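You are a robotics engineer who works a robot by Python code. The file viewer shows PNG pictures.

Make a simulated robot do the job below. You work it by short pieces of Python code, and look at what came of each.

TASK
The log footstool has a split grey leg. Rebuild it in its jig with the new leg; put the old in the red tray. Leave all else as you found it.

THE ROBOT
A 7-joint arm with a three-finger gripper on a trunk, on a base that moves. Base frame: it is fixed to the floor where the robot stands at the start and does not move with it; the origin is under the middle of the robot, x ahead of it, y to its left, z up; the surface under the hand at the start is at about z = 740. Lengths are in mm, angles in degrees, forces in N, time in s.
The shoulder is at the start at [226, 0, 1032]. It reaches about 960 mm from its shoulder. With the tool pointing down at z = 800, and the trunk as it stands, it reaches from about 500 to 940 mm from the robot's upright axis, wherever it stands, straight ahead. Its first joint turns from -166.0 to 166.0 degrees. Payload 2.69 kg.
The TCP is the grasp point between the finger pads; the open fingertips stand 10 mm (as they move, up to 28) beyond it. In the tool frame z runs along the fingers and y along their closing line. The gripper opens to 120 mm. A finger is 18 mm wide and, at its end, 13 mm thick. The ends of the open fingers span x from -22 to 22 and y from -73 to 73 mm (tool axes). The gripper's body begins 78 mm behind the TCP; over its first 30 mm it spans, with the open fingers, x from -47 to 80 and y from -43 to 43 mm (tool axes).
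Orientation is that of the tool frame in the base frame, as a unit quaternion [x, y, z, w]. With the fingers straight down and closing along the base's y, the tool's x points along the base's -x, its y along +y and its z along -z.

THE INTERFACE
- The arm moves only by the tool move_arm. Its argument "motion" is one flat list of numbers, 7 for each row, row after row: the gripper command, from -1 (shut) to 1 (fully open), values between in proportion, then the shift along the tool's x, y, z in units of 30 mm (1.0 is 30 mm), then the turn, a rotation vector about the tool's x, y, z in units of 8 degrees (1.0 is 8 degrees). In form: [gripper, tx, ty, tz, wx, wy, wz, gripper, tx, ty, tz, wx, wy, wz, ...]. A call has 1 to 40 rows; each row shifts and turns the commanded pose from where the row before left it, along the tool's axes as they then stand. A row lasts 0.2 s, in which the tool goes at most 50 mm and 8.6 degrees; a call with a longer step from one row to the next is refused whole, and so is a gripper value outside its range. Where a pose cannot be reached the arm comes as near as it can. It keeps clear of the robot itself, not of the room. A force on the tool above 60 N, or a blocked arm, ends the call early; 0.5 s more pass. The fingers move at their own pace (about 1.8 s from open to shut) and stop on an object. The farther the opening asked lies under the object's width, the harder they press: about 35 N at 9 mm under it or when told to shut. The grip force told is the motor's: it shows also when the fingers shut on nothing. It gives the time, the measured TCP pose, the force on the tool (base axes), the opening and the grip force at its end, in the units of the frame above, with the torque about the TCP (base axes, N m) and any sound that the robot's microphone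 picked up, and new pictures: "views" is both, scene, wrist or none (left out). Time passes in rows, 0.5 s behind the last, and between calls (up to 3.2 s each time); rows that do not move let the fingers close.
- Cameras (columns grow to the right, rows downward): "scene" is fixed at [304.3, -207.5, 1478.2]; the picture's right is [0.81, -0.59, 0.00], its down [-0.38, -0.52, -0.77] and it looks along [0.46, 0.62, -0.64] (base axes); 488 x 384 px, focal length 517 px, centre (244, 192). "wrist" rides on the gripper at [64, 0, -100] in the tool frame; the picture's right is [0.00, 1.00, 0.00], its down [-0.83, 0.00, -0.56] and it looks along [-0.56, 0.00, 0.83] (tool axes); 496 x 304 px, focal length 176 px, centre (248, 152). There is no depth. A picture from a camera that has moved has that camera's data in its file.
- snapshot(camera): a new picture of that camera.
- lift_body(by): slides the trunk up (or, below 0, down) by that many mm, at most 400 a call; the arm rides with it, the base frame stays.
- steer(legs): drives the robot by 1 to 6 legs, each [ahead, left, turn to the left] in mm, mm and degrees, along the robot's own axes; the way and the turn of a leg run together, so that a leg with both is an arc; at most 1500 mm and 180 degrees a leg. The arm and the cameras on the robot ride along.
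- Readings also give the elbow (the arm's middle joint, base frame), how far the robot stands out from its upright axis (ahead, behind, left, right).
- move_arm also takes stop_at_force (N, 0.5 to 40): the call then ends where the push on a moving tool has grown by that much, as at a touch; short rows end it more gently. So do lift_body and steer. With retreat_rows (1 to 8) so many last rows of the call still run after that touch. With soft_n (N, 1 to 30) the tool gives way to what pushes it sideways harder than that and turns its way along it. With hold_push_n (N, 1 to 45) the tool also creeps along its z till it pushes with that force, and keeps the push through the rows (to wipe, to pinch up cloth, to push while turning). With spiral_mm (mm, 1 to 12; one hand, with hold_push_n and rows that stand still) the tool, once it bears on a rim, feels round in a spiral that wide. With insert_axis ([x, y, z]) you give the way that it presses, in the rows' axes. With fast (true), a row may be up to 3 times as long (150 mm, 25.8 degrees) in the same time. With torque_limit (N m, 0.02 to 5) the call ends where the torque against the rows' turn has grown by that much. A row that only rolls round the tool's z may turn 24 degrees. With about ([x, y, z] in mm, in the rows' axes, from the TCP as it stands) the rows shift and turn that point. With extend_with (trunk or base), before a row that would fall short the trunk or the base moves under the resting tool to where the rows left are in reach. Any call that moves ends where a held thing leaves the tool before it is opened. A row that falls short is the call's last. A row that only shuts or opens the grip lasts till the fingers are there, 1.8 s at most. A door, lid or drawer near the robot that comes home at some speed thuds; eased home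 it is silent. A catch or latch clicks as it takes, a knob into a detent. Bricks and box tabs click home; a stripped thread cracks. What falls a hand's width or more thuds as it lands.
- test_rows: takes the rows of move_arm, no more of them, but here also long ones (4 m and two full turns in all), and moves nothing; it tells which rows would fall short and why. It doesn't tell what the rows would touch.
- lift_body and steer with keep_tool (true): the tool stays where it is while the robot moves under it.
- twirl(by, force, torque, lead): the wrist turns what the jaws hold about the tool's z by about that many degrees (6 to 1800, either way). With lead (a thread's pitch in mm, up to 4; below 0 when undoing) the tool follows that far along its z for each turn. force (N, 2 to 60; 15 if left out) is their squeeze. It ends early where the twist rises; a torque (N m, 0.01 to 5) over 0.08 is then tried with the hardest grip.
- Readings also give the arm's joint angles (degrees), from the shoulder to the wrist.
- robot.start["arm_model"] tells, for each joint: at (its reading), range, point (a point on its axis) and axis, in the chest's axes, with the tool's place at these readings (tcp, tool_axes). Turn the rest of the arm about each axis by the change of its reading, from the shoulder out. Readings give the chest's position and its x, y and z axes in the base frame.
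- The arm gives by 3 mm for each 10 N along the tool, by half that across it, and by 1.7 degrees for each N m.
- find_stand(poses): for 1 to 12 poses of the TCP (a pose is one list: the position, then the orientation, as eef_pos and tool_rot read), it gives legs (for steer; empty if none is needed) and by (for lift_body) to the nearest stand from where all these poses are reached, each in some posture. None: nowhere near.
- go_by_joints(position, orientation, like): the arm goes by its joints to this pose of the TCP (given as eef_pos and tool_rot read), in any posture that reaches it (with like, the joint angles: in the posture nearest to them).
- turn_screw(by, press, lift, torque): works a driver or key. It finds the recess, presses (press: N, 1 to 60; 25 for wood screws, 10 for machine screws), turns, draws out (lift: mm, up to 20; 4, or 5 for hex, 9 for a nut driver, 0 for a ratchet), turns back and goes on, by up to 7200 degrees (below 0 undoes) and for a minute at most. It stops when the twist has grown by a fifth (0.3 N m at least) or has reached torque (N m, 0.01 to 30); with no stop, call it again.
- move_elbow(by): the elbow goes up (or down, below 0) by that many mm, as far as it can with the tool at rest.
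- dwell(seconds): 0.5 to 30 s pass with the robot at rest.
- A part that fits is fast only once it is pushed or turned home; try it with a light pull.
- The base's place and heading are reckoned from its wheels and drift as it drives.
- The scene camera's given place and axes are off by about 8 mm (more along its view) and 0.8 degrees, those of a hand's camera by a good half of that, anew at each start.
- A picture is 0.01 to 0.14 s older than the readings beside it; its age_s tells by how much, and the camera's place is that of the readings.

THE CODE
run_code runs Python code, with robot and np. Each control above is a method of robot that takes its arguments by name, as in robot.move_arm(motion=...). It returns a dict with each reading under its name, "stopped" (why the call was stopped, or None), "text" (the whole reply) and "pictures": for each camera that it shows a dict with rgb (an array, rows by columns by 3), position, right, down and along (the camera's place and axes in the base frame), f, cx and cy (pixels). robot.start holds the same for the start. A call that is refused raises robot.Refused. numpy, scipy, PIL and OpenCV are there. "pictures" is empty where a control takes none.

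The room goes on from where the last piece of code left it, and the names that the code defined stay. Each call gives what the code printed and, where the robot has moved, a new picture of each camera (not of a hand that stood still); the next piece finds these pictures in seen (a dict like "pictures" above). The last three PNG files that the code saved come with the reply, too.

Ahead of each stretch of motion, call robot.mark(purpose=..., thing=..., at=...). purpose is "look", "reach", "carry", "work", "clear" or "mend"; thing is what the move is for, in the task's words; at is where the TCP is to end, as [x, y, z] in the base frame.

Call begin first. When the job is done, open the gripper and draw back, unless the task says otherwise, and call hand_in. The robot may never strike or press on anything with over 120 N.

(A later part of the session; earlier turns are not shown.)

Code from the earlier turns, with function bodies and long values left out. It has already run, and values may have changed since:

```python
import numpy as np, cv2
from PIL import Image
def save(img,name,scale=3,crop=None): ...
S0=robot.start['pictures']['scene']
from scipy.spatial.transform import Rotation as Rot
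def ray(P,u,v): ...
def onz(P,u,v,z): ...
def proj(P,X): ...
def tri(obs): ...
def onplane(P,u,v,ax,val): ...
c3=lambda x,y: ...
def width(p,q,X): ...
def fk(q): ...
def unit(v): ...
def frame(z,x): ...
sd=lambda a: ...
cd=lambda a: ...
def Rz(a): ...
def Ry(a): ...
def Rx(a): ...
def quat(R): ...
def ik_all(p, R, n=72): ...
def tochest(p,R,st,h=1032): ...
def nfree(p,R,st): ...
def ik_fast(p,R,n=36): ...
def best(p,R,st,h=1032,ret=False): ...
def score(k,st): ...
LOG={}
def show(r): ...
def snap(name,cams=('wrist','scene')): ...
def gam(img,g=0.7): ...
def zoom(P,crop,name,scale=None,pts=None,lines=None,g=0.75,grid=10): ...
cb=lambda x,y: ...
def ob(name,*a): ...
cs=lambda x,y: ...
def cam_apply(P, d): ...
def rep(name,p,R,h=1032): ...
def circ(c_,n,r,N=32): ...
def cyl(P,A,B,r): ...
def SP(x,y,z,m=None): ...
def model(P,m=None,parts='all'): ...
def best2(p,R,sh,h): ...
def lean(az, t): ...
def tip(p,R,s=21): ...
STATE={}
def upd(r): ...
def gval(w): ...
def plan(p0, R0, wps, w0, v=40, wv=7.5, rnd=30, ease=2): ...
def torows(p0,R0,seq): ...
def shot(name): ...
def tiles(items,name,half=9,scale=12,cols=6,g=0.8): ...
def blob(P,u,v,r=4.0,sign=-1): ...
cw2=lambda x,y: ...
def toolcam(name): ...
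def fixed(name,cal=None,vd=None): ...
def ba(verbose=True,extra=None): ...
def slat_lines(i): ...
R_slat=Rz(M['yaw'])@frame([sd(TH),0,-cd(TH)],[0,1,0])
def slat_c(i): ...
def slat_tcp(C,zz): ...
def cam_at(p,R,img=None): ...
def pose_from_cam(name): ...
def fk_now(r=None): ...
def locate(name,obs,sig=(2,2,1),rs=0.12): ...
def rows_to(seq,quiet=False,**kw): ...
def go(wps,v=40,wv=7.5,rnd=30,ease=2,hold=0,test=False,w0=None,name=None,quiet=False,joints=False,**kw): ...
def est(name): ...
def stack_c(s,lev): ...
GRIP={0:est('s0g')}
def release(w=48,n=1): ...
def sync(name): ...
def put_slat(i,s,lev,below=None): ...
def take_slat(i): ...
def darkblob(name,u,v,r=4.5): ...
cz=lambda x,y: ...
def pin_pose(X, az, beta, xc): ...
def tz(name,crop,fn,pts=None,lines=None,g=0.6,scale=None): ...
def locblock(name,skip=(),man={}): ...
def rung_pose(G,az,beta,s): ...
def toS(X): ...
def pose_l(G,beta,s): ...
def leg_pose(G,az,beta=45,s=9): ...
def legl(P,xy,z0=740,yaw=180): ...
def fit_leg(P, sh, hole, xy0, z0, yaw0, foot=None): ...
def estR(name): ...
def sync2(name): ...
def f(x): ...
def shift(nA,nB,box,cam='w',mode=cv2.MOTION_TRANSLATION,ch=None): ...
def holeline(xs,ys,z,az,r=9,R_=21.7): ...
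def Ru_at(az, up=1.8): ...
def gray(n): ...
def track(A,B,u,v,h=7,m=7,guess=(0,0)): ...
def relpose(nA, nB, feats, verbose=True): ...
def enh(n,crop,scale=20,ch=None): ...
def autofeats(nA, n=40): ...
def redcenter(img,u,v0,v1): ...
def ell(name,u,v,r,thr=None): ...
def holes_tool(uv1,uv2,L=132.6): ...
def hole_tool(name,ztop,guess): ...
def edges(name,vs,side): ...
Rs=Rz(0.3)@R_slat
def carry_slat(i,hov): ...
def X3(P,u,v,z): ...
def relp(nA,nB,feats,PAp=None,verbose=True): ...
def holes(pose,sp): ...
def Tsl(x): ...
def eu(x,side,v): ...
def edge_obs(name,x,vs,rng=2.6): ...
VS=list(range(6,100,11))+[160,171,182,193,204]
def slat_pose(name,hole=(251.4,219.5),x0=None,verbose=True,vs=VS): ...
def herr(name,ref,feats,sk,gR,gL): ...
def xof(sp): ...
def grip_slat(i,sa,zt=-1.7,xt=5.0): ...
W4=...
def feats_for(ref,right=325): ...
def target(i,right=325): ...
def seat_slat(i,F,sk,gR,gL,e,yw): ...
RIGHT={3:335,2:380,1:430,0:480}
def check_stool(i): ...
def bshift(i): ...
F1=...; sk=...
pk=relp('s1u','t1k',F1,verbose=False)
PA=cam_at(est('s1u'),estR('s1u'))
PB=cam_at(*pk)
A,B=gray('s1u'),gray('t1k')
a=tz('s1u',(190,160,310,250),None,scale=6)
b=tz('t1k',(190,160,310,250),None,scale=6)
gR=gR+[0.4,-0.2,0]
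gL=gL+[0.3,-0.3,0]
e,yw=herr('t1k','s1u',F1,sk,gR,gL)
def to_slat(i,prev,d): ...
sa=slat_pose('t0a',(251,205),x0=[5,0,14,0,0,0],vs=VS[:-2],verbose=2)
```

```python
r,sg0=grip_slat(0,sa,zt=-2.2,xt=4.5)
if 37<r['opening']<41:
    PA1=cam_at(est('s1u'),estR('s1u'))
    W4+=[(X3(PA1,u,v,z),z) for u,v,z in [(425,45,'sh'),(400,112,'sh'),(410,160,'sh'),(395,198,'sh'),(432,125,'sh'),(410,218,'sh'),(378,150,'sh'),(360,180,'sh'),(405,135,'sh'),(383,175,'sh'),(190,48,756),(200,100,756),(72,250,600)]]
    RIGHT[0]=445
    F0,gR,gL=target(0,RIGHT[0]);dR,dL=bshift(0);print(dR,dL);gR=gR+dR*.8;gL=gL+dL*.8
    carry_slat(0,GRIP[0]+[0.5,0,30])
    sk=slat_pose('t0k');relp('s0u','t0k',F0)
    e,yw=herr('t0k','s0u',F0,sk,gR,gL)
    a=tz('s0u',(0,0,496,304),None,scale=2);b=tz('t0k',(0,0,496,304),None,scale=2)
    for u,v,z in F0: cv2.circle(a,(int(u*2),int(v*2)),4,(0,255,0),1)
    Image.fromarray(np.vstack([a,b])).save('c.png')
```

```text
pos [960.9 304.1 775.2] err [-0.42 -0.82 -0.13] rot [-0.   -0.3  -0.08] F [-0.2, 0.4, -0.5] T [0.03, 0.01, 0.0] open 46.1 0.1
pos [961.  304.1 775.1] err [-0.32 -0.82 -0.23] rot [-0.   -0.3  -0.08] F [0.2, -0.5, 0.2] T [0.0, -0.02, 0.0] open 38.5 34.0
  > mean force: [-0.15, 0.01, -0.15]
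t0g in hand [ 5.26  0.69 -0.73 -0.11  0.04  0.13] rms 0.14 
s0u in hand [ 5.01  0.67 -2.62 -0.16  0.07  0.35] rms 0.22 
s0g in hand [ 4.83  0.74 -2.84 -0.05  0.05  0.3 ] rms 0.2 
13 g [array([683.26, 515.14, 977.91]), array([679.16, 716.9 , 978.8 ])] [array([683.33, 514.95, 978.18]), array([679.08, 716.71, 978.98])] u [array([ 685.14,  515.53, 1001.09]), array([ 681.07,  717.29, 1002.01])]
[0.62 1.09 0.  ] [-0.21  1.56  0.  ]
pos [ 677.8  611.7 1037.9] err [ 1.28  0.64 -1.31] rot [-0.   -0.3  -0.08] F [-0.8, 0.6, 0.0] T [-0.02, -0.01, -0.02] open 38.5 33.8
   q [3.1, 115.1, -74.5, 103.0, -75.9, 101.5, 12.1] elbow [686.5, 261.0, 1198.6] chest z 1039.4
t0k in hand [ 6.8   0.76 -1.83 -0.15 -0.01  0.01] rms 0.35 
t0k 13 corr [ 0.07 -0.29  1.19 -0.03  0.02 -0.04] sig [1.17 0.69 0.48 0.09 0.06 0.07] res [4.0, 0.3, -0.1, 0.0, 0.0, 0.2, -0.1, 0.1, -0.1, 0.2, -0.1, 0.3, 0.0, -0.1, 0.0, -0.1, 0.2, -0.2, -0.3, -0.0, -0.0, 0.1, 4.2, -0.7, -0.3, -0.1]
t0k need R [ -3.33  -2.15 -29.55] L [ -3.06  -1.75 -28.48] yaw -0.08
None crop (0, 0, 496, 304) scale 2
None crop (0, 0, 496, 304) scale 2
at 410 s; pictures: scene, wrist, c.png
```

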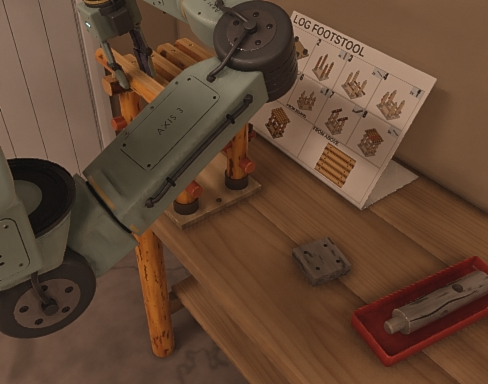

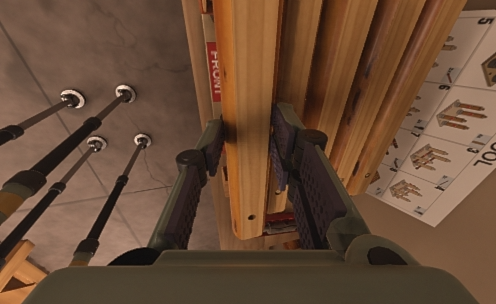

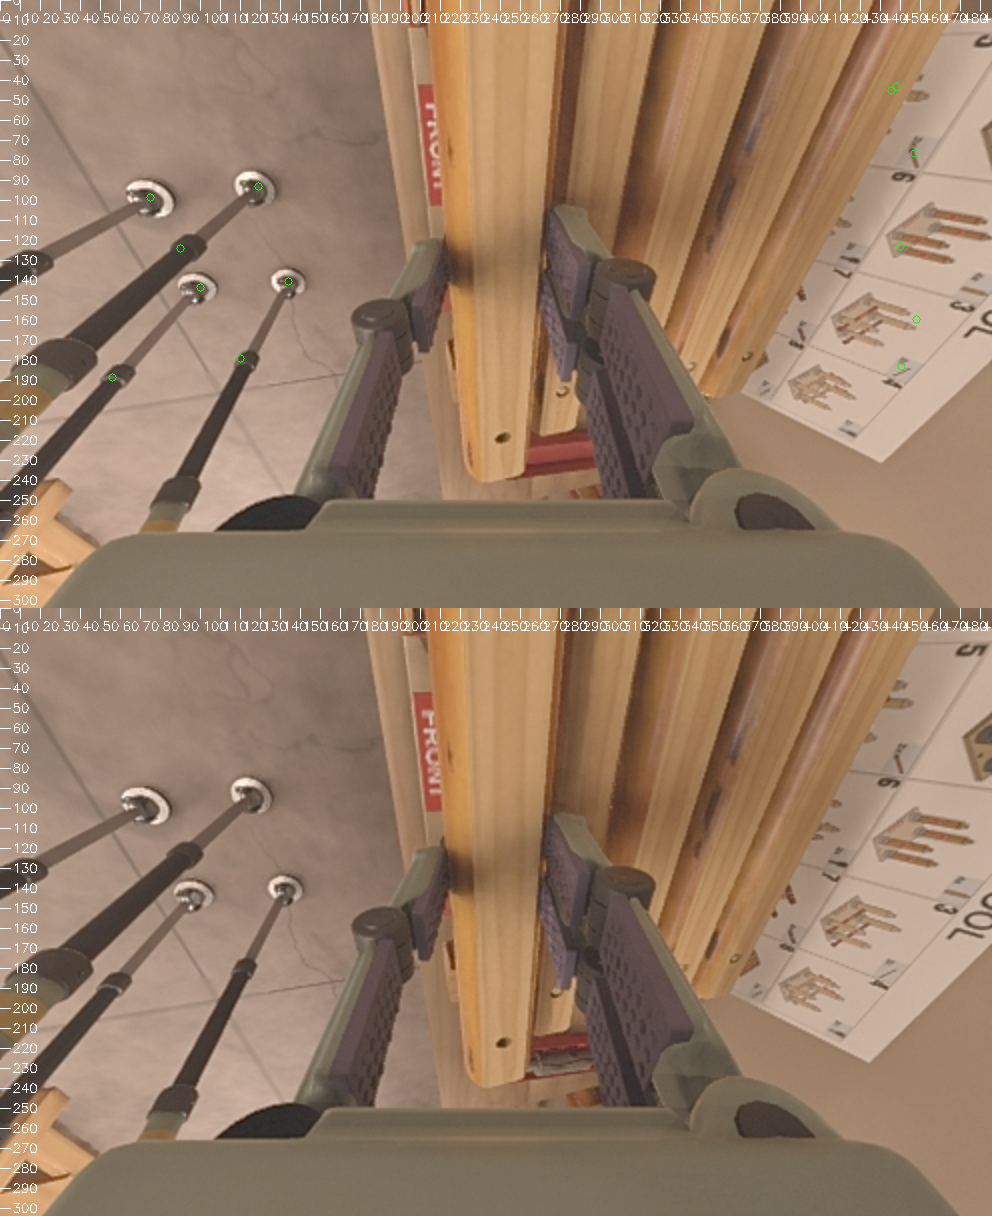

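```python
for n in ['s0g','s0u','s0p','s0r','t0g','t0k']: print(n,np.round(darkblob(n,251.3,219,5),2))
F0=[f for f in F0 if not(f[0]>430 and f[1]<60)]+[(432,158,'sh'),(408,192,'sh'),(425,214,'sh'),(383,194,'sh'),(475,108,'sh'),(483,150,'sh'),(452,88,'sh'),(424,132,'sh'),(440,228,'sh'),(214,48,756),(215,98,756),(88,246,600),(33,178,620),(18,130,320)]
pk=relp('s0u','t0k',F0);PA=cam_at(est('s0u'),estR('s0u'));PB=cam_at(*pk);A,B=gray('s0u'),gray('t0k')
for u,v,z in [(281,197,993),(280,214,993),(373,178,993),(346,184,993),(355,197,993),(362,110,985),(372,70,985)]:
    X=onz(PA,u,v,z);t=track(A,B,u,v,h=6,m=4,guess=proj(PB,X)-[u,v])
    if t: print(np.round(t,2),X,onz(PB,t[2],t[3],z)-X)
pg=relp('s0u','s0g',F0);su=slat_pose('s0u');print(holes(pg,su),gR,gL)
e,yw=herr('t0k','s0u',F0,sk,gR,gL)
a=tz('s0u',(190,160,310,250),None,scale=6);b=tz('t0k',(190,160,310,250),None,scale=6);c=tz('s0p',(190,160,310,250),None,scale=6);d=tz('t0g',(190,160,310,250),None,scale=6)
Image.fromarray(np.vstack([np.hstack([a,b]),np.hstack([c,d])])).save('c.png')
```

```text
s0g [251.86 219.4 ]
s0u [251.27 219.09]
s0p [251.86 217.64]
s0r [251.95 218.58]
t0g [251.89 217.41]
t0k [251.6  217.49]
t0k 25 corr [-0.63 -0.1   0.72 -0.07 -0.05 -0.04] sig [0.46 0.42 0.3  0.06 0.03 0.04] res [-0.0, -0.0, -0.3, 0.1, -0.3, 0.1, -0.3, 0.2, -0.3, 0.3, -0.1, -0.1, -0.2, -0.0, 0.1, -0.2, -0.1, -0.0, 0.1, 0.1, -0.2, -0.1, 0.2, -0.0, 0.1, -0.1, 0.1, 0.1, 0.0, 0.0, -0.1, 0.0, 0.0, -0.0, 0.1, 0.0, 0.0, 0.0, 0.3, 0.1, -0.3, 0.2, 0.0, 0.0, 0.3, -1.0, 1.3, -1.1, -0.0, -0.2]
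[281.   197.   270.96 174.74   0.35] [730.82 507.6  993.  ] [-13.43  34.28   0.  ]
[280.   214.   278.66 209.86   0.91] [733.88 473.47 993.  ] [1.68 0.34 0.  ]
[373.   178.   366.88 175.02   0.93] [868.22 512.92 993.  ] [-1.04 -0.51  0.  ]
[346.   184.   342.66 178.9    0.88] [825.01 510.39 993.  ] [0.91 2.94 0.  ]
[355.   197.   352.63 193.93   0.78] [852.96 478.28 993.  ] [ 5.03 -2.47  0.  ]
[362.   110.   355.66 109.14   0.99] [812.35 612.22 985.  ] [ 0.09 -0.84  0.  ]
[372.    70.   367.01  64.05   0.97] [805.94 651.14 985.  ] [0.2  4.94 0.  ]
s0g 22 corr [ 0.46 -0.69  0.44  0.02  0.02  0.03] sig [0.37 0.4  0.31 0.06 0.03 0.04] res [0.3, 0.1, -0.4, 0.3, -0.3, 0.4, -0.3, 0.3, -0.2, 0.3, -0.1, -0.0, 0.0, -0.2, 0.1, -0.0, 0.0, 0.2, -0.0, 0.1, 0.3, 0.1, -0.1, 0.1, 0.0, 0.1, 0.1, 0.0, -0.4, -0.1, -0.3, -0.2, 0.1, -0.2, 0.1, -0.2, -0.1, 0.1, 0.5, -1.0, 0.3, -0.7, -0.1, -0.1]
s0u in hand [ 5.01  0.67 -2.62 -0.16  0.07  0.35] rms 0.22 
[array([685.04, 514.81, 977.54]), array([681.11, 716.56, 978.59])] [683.79 515.92 978.05] [678.95 718.05 978.89]
t0k need R [ -2.66  -2.32 -29.16] L [ -2.4   -1.92 -27.94] yaw -0.07
None crop (190, 160, 310, 250) scale 6
None crop (190, 160, 310, 250) scale 6
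None crop (190, 160, 310, 250) scale 6
None crop (190, 160, 310, 250) scale 6
at 410 s; pictures: c.png
```

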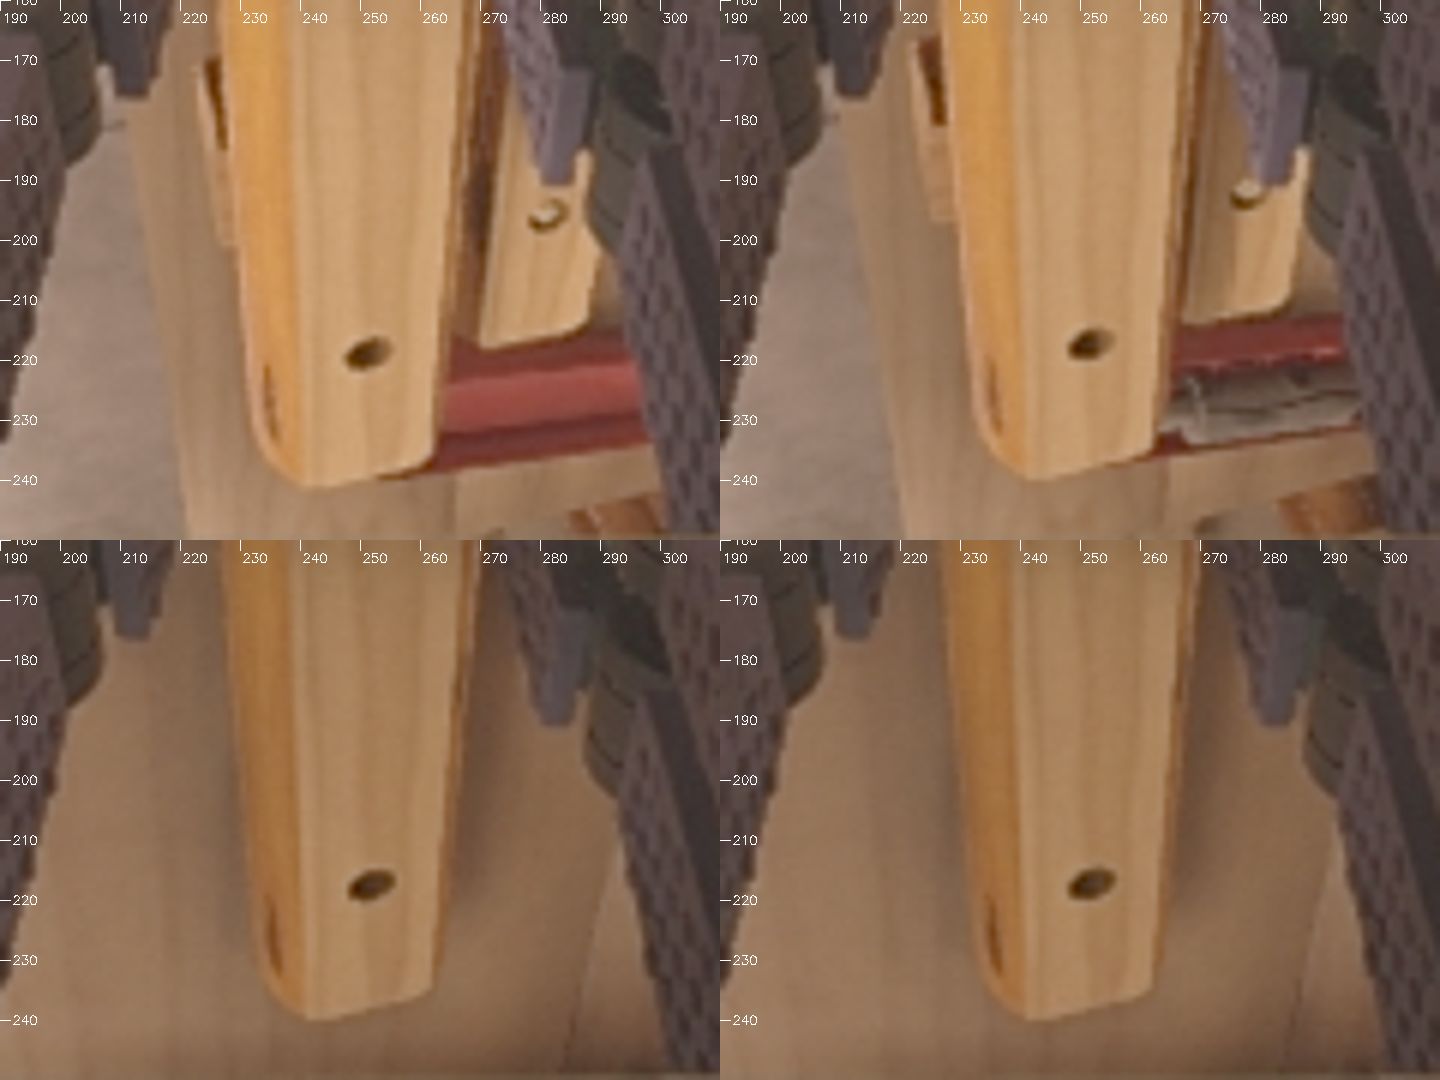

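```python
gR=np.array([685.1,515.6,977.7]);gL=np.array([680.6,717.5,978.7])
e,yw=herr('t0k','s0u',F0,sk,gR,gL)
r=seat_slat(0,F0,sk,gR,gL,e,yw)
```

```text
t0k need R [ -1.35  -2.63 -29.51] L [ -0.75  -2.47 -28.13] yaw -0.17
pos [ 675.2  610.2 1034.2] err [-0.27  1.69  0.31] rot [ 0.01 -0.14 -0.11] F [0.6, 0.5, -1.5] T [-0.01, 0.02, -0.01] open 38.5 34.0
t0k2 need R [  0.24  -0.22 -23.85] L [  0.85  -0.05 -23.03] yaw -0.17
pos [ 676.4  609.2 1010.7] err [0.47 0.8  2.45] rot [-0.   -0.3   0.16] F [-1.5, 1.0, 4.6] T [-0.04, -0.05, 0.07] open 38.5 33.6
t0p in hand [ 5.91  0.73 -1.64 -0.1   0.08  0.1 ] rms 0.21 
left over R [-3.68  0.55  0.31] L [-3.45  0.71  0.85]
None crop (190, 150, 310, 250) scale 5
None crop (190, 150, 310, 250) scale 5
at 413 s; pictures: scene, wrist, c.png
```

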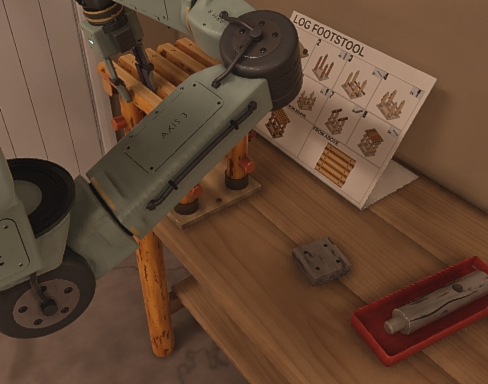

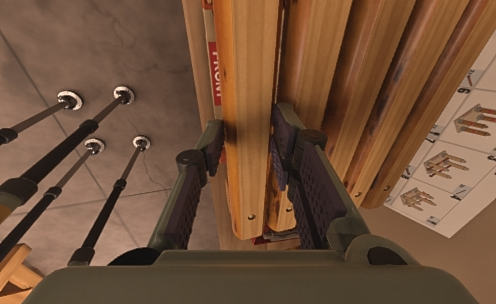

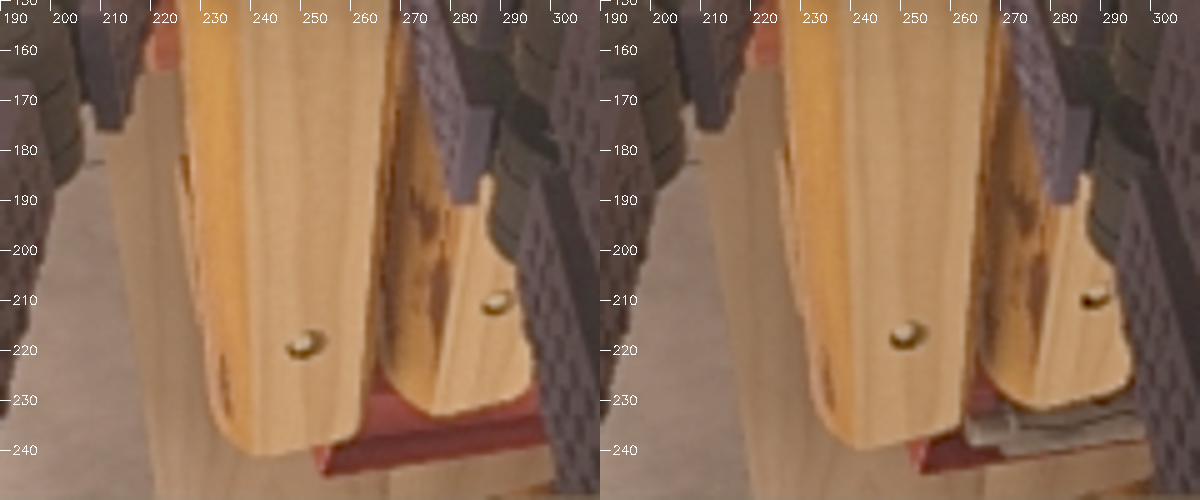

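```python
p=STATE['cp'].copy()+[-1.2,0,1.6];R=STATE['cR'];zt=R_slat[:,2]
endp=np.array([850,270,990.])
robot.mark(purpose='clear',thing='footstool',at=endp.tolist())
r=rows_to([(p,R,44)]);shot('t0r')
r=go([(p-zt*50,None,44),(np.array([745,400,1070.]),Rs,90),(endp,Rs,120)],rnd=35,v=38,name='end',joints=True,hold=1)
S0i=robot.start['pictures']['scene'] if 'pictures' in robot.start else None
print(type(S0), [k for k in LOG if k.startswith('W') or k.startswith('drive')])
a=zoom(LOG['drive_s'],(90,25,280,230),None,scale=4);b=zoom(LOG['end_s'],(90,25,280,230),None,scale=4)
Image.fromarray(np.hstack([a,b])).save('c.png')
```

```text
pos [ 676.6  608.7 1009.3] err [ 1.87  0.3  -0.55] rot [ 0.04 -0.3  -0.16] F [-1.5, -0.4, 1.3] T [-0.01, 0.03, 0.06] open 43.6 0.1
pos [850.2 272.5 991. ] err [0.2 2.5 1. ] rot [-0.05 -0.22 -0.41] F [-0.5, 0.7, 0.8] T [0.01, 0.02, -0.02] open 119.8 0.2
   q [53.7, 101.2, -70.1, 110.8, -84.4, 96.8, -31.7] elbow [598.3, -22.4, 1121.5] chest z 1039.4
<class 'dict'> ['drive_w', 'drive_s', 'W2_w', 'W2_s', 'W3_w', 'W3_s', 'W4_w', 'W4_s']
None crop (90, 25, 280, 230) scale 4
None crop (90, 25, 280, 230) scale 4
at 417 s; pictures: scene, wrist, c.png
```

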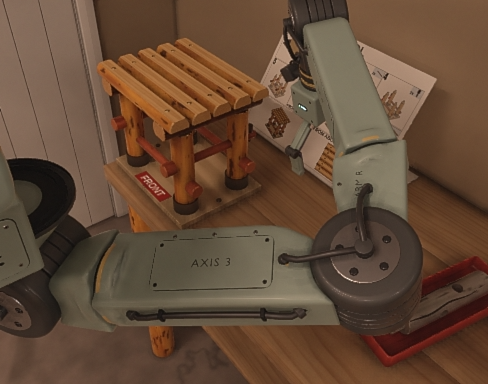

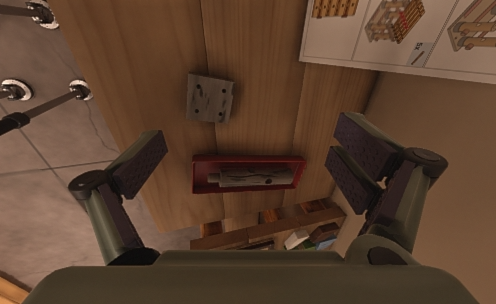

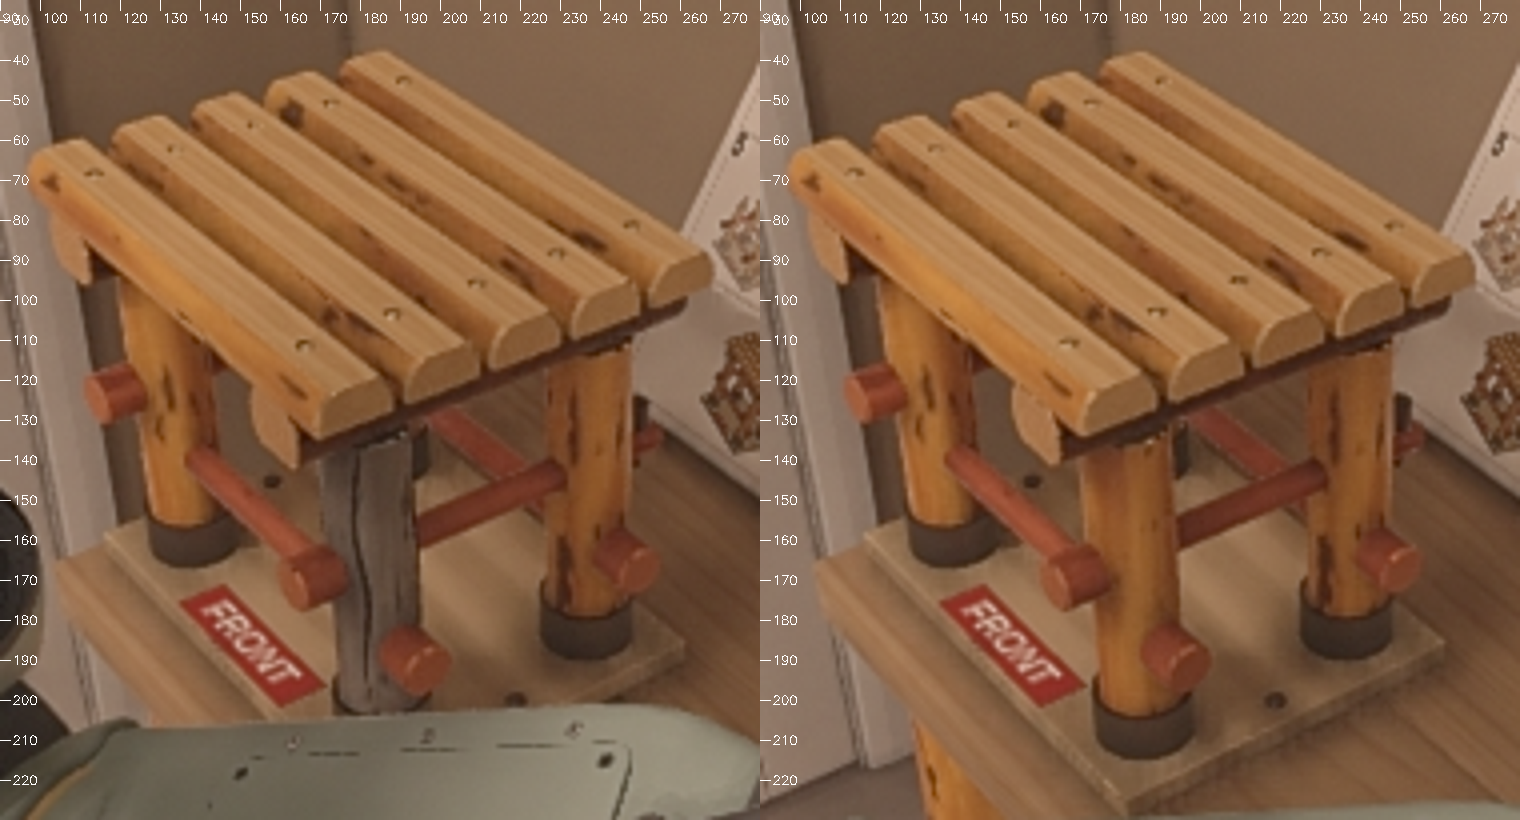

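```python
LOG['S0_s']=S0
boxes={'s0L':(96,58,122,80),'s1L':(120,53,142,68),'s2L':(138,47,160,62),'s3L':(157,42,180,57),'s4L':(175,36,198,52),'s0R':(160,106,190,136),'s1R':(188,100,211,126),'s2R':(211,93,231,118),'s3R':(232,88,250,110),'s4R':(246,80,268,102),'bearR':(152,120,168,143),'pinR':(246,122,258,143),'headU':(158,158,174,179),'headL':(188,181,205,200),'headBR':(238,156,257,175),'headUL':(110,114,128,133),'jig':(135,170,172,205)}
for k,b in boxes.items(): print(k,shift('drive','end',b,cam='s'))
for k,b in {'block':(290,236,354,288),'tray':(350,300,400,368),'tray2':(450,255,486,282),'sheet':(290,10,420,100)}.items(): print(k,shift('S0','t0p',b,cam='s'),shift('drive','t0p',b,cam='s'))
save(np.hstack([gam(S0['rgb'],.75),gam(LOG['t0p_s']['rgb'],.75),gam(LOG['end_s']['rgb'],.75)]),'c.png',1.3)
tz('end',(170,60,330,210),'d.png',scale=6)
a=tz('pL_a',(180,60,320,230),None,scale=4);b=tz('pL2_c',(180,60,320,230),None,scale=4);Image.fromarray(np.hstack([a,b])).save('e.png')
```

```text
s0L [ 0.16 -0.16  0.99]
s1L [ 0.25 -0.1   1.  ]
s2L [ 0.13 -0.23  0.99]
s3L [0.41 0.02 1.  ]
s4L [-0.02  0.02  0.99]
s0R [ 0.88 -0.57  0.99]
s1R [ 1.14 -0.39  0.99]
s2R [ 0.76 -0.54  0.99]
s3R [ 0.89 -0.29  0.97]
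s4R [ 0.44 -0.09  0.98]
bearR [ 0.51 -0.78  0.98]
pinR [ 0.39 -0.1   0.98]
headU [ 0.27 -0.03  0.97]
headL [ 0.13 -0.87  0.9 ]
headBR [ 0.16 -0.35  0.9 ]
headUL [-0.16 -0.06  0.99]
jig [ 0.   -0.01  1.  ]
block [ 1.37 -0.17  0.87] [-1.87 -8.1   0.27]
tray [0.3  0.15 0.56] [-0.56 -0.28  0.77]
tray2 [ 7.29 -2.96  0.52] [ 4.89 -4.19  0.49]
sheet [ 0.28 -0.11  0.79] [4.17 2.57 0.15]
d.png crop (170, 60, 330, 210) scale 6
None crop (180, 60, 320, 230) scale 4
None crop (180, 60, 320, 230) scale 4
at 417 s; pictures: c.png, d.png, e.png
```

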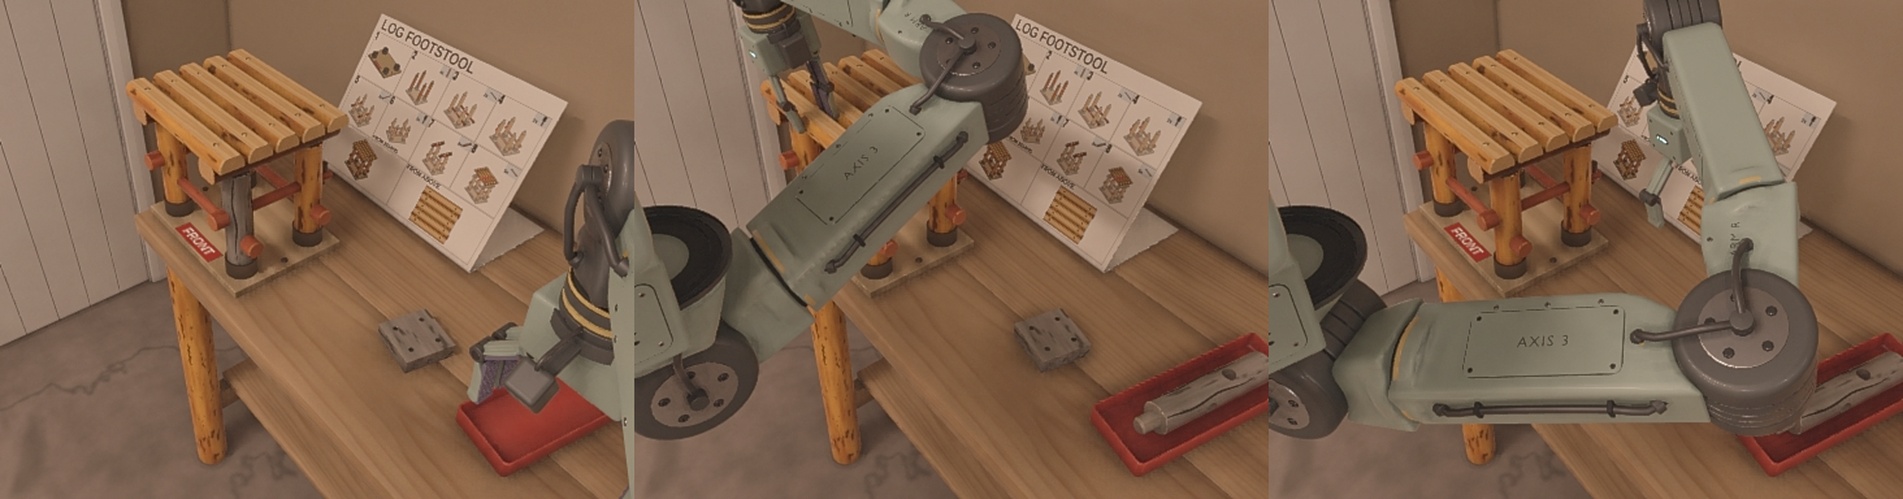

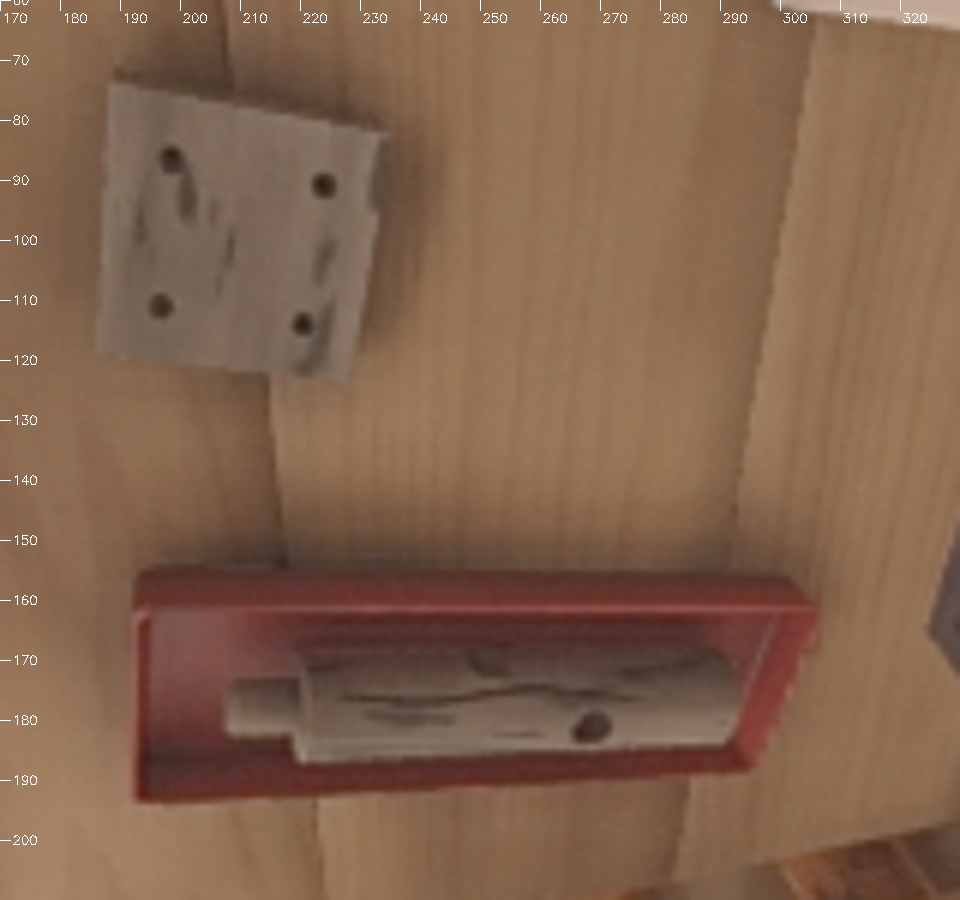

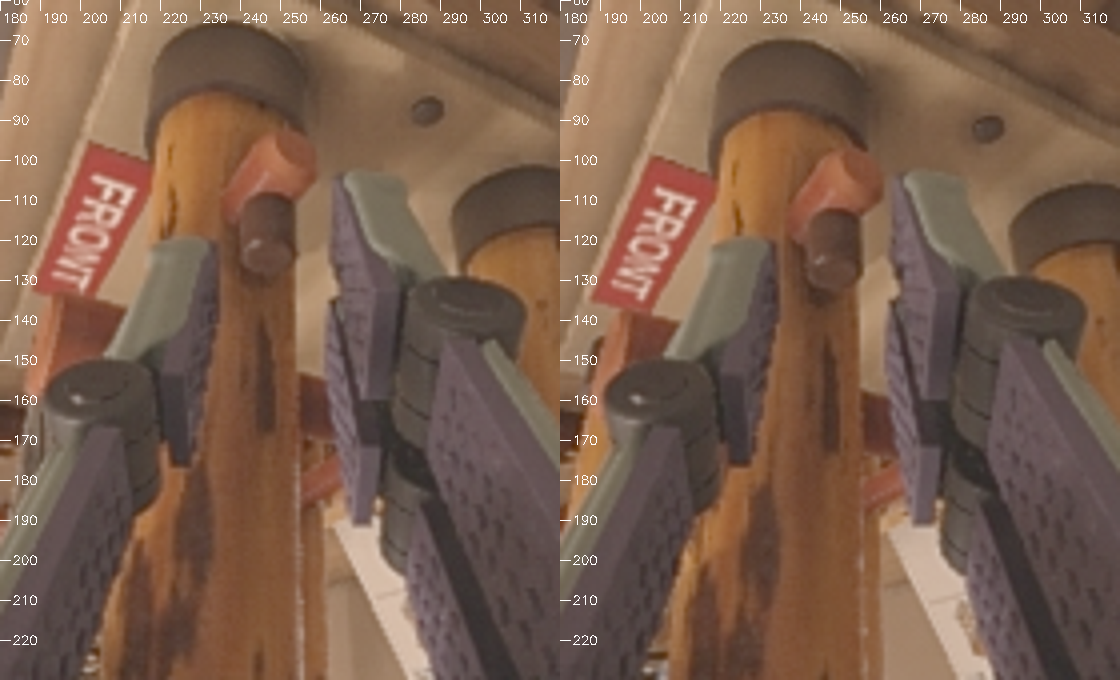

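Request:
hand_in()

```text
Handed in.
```

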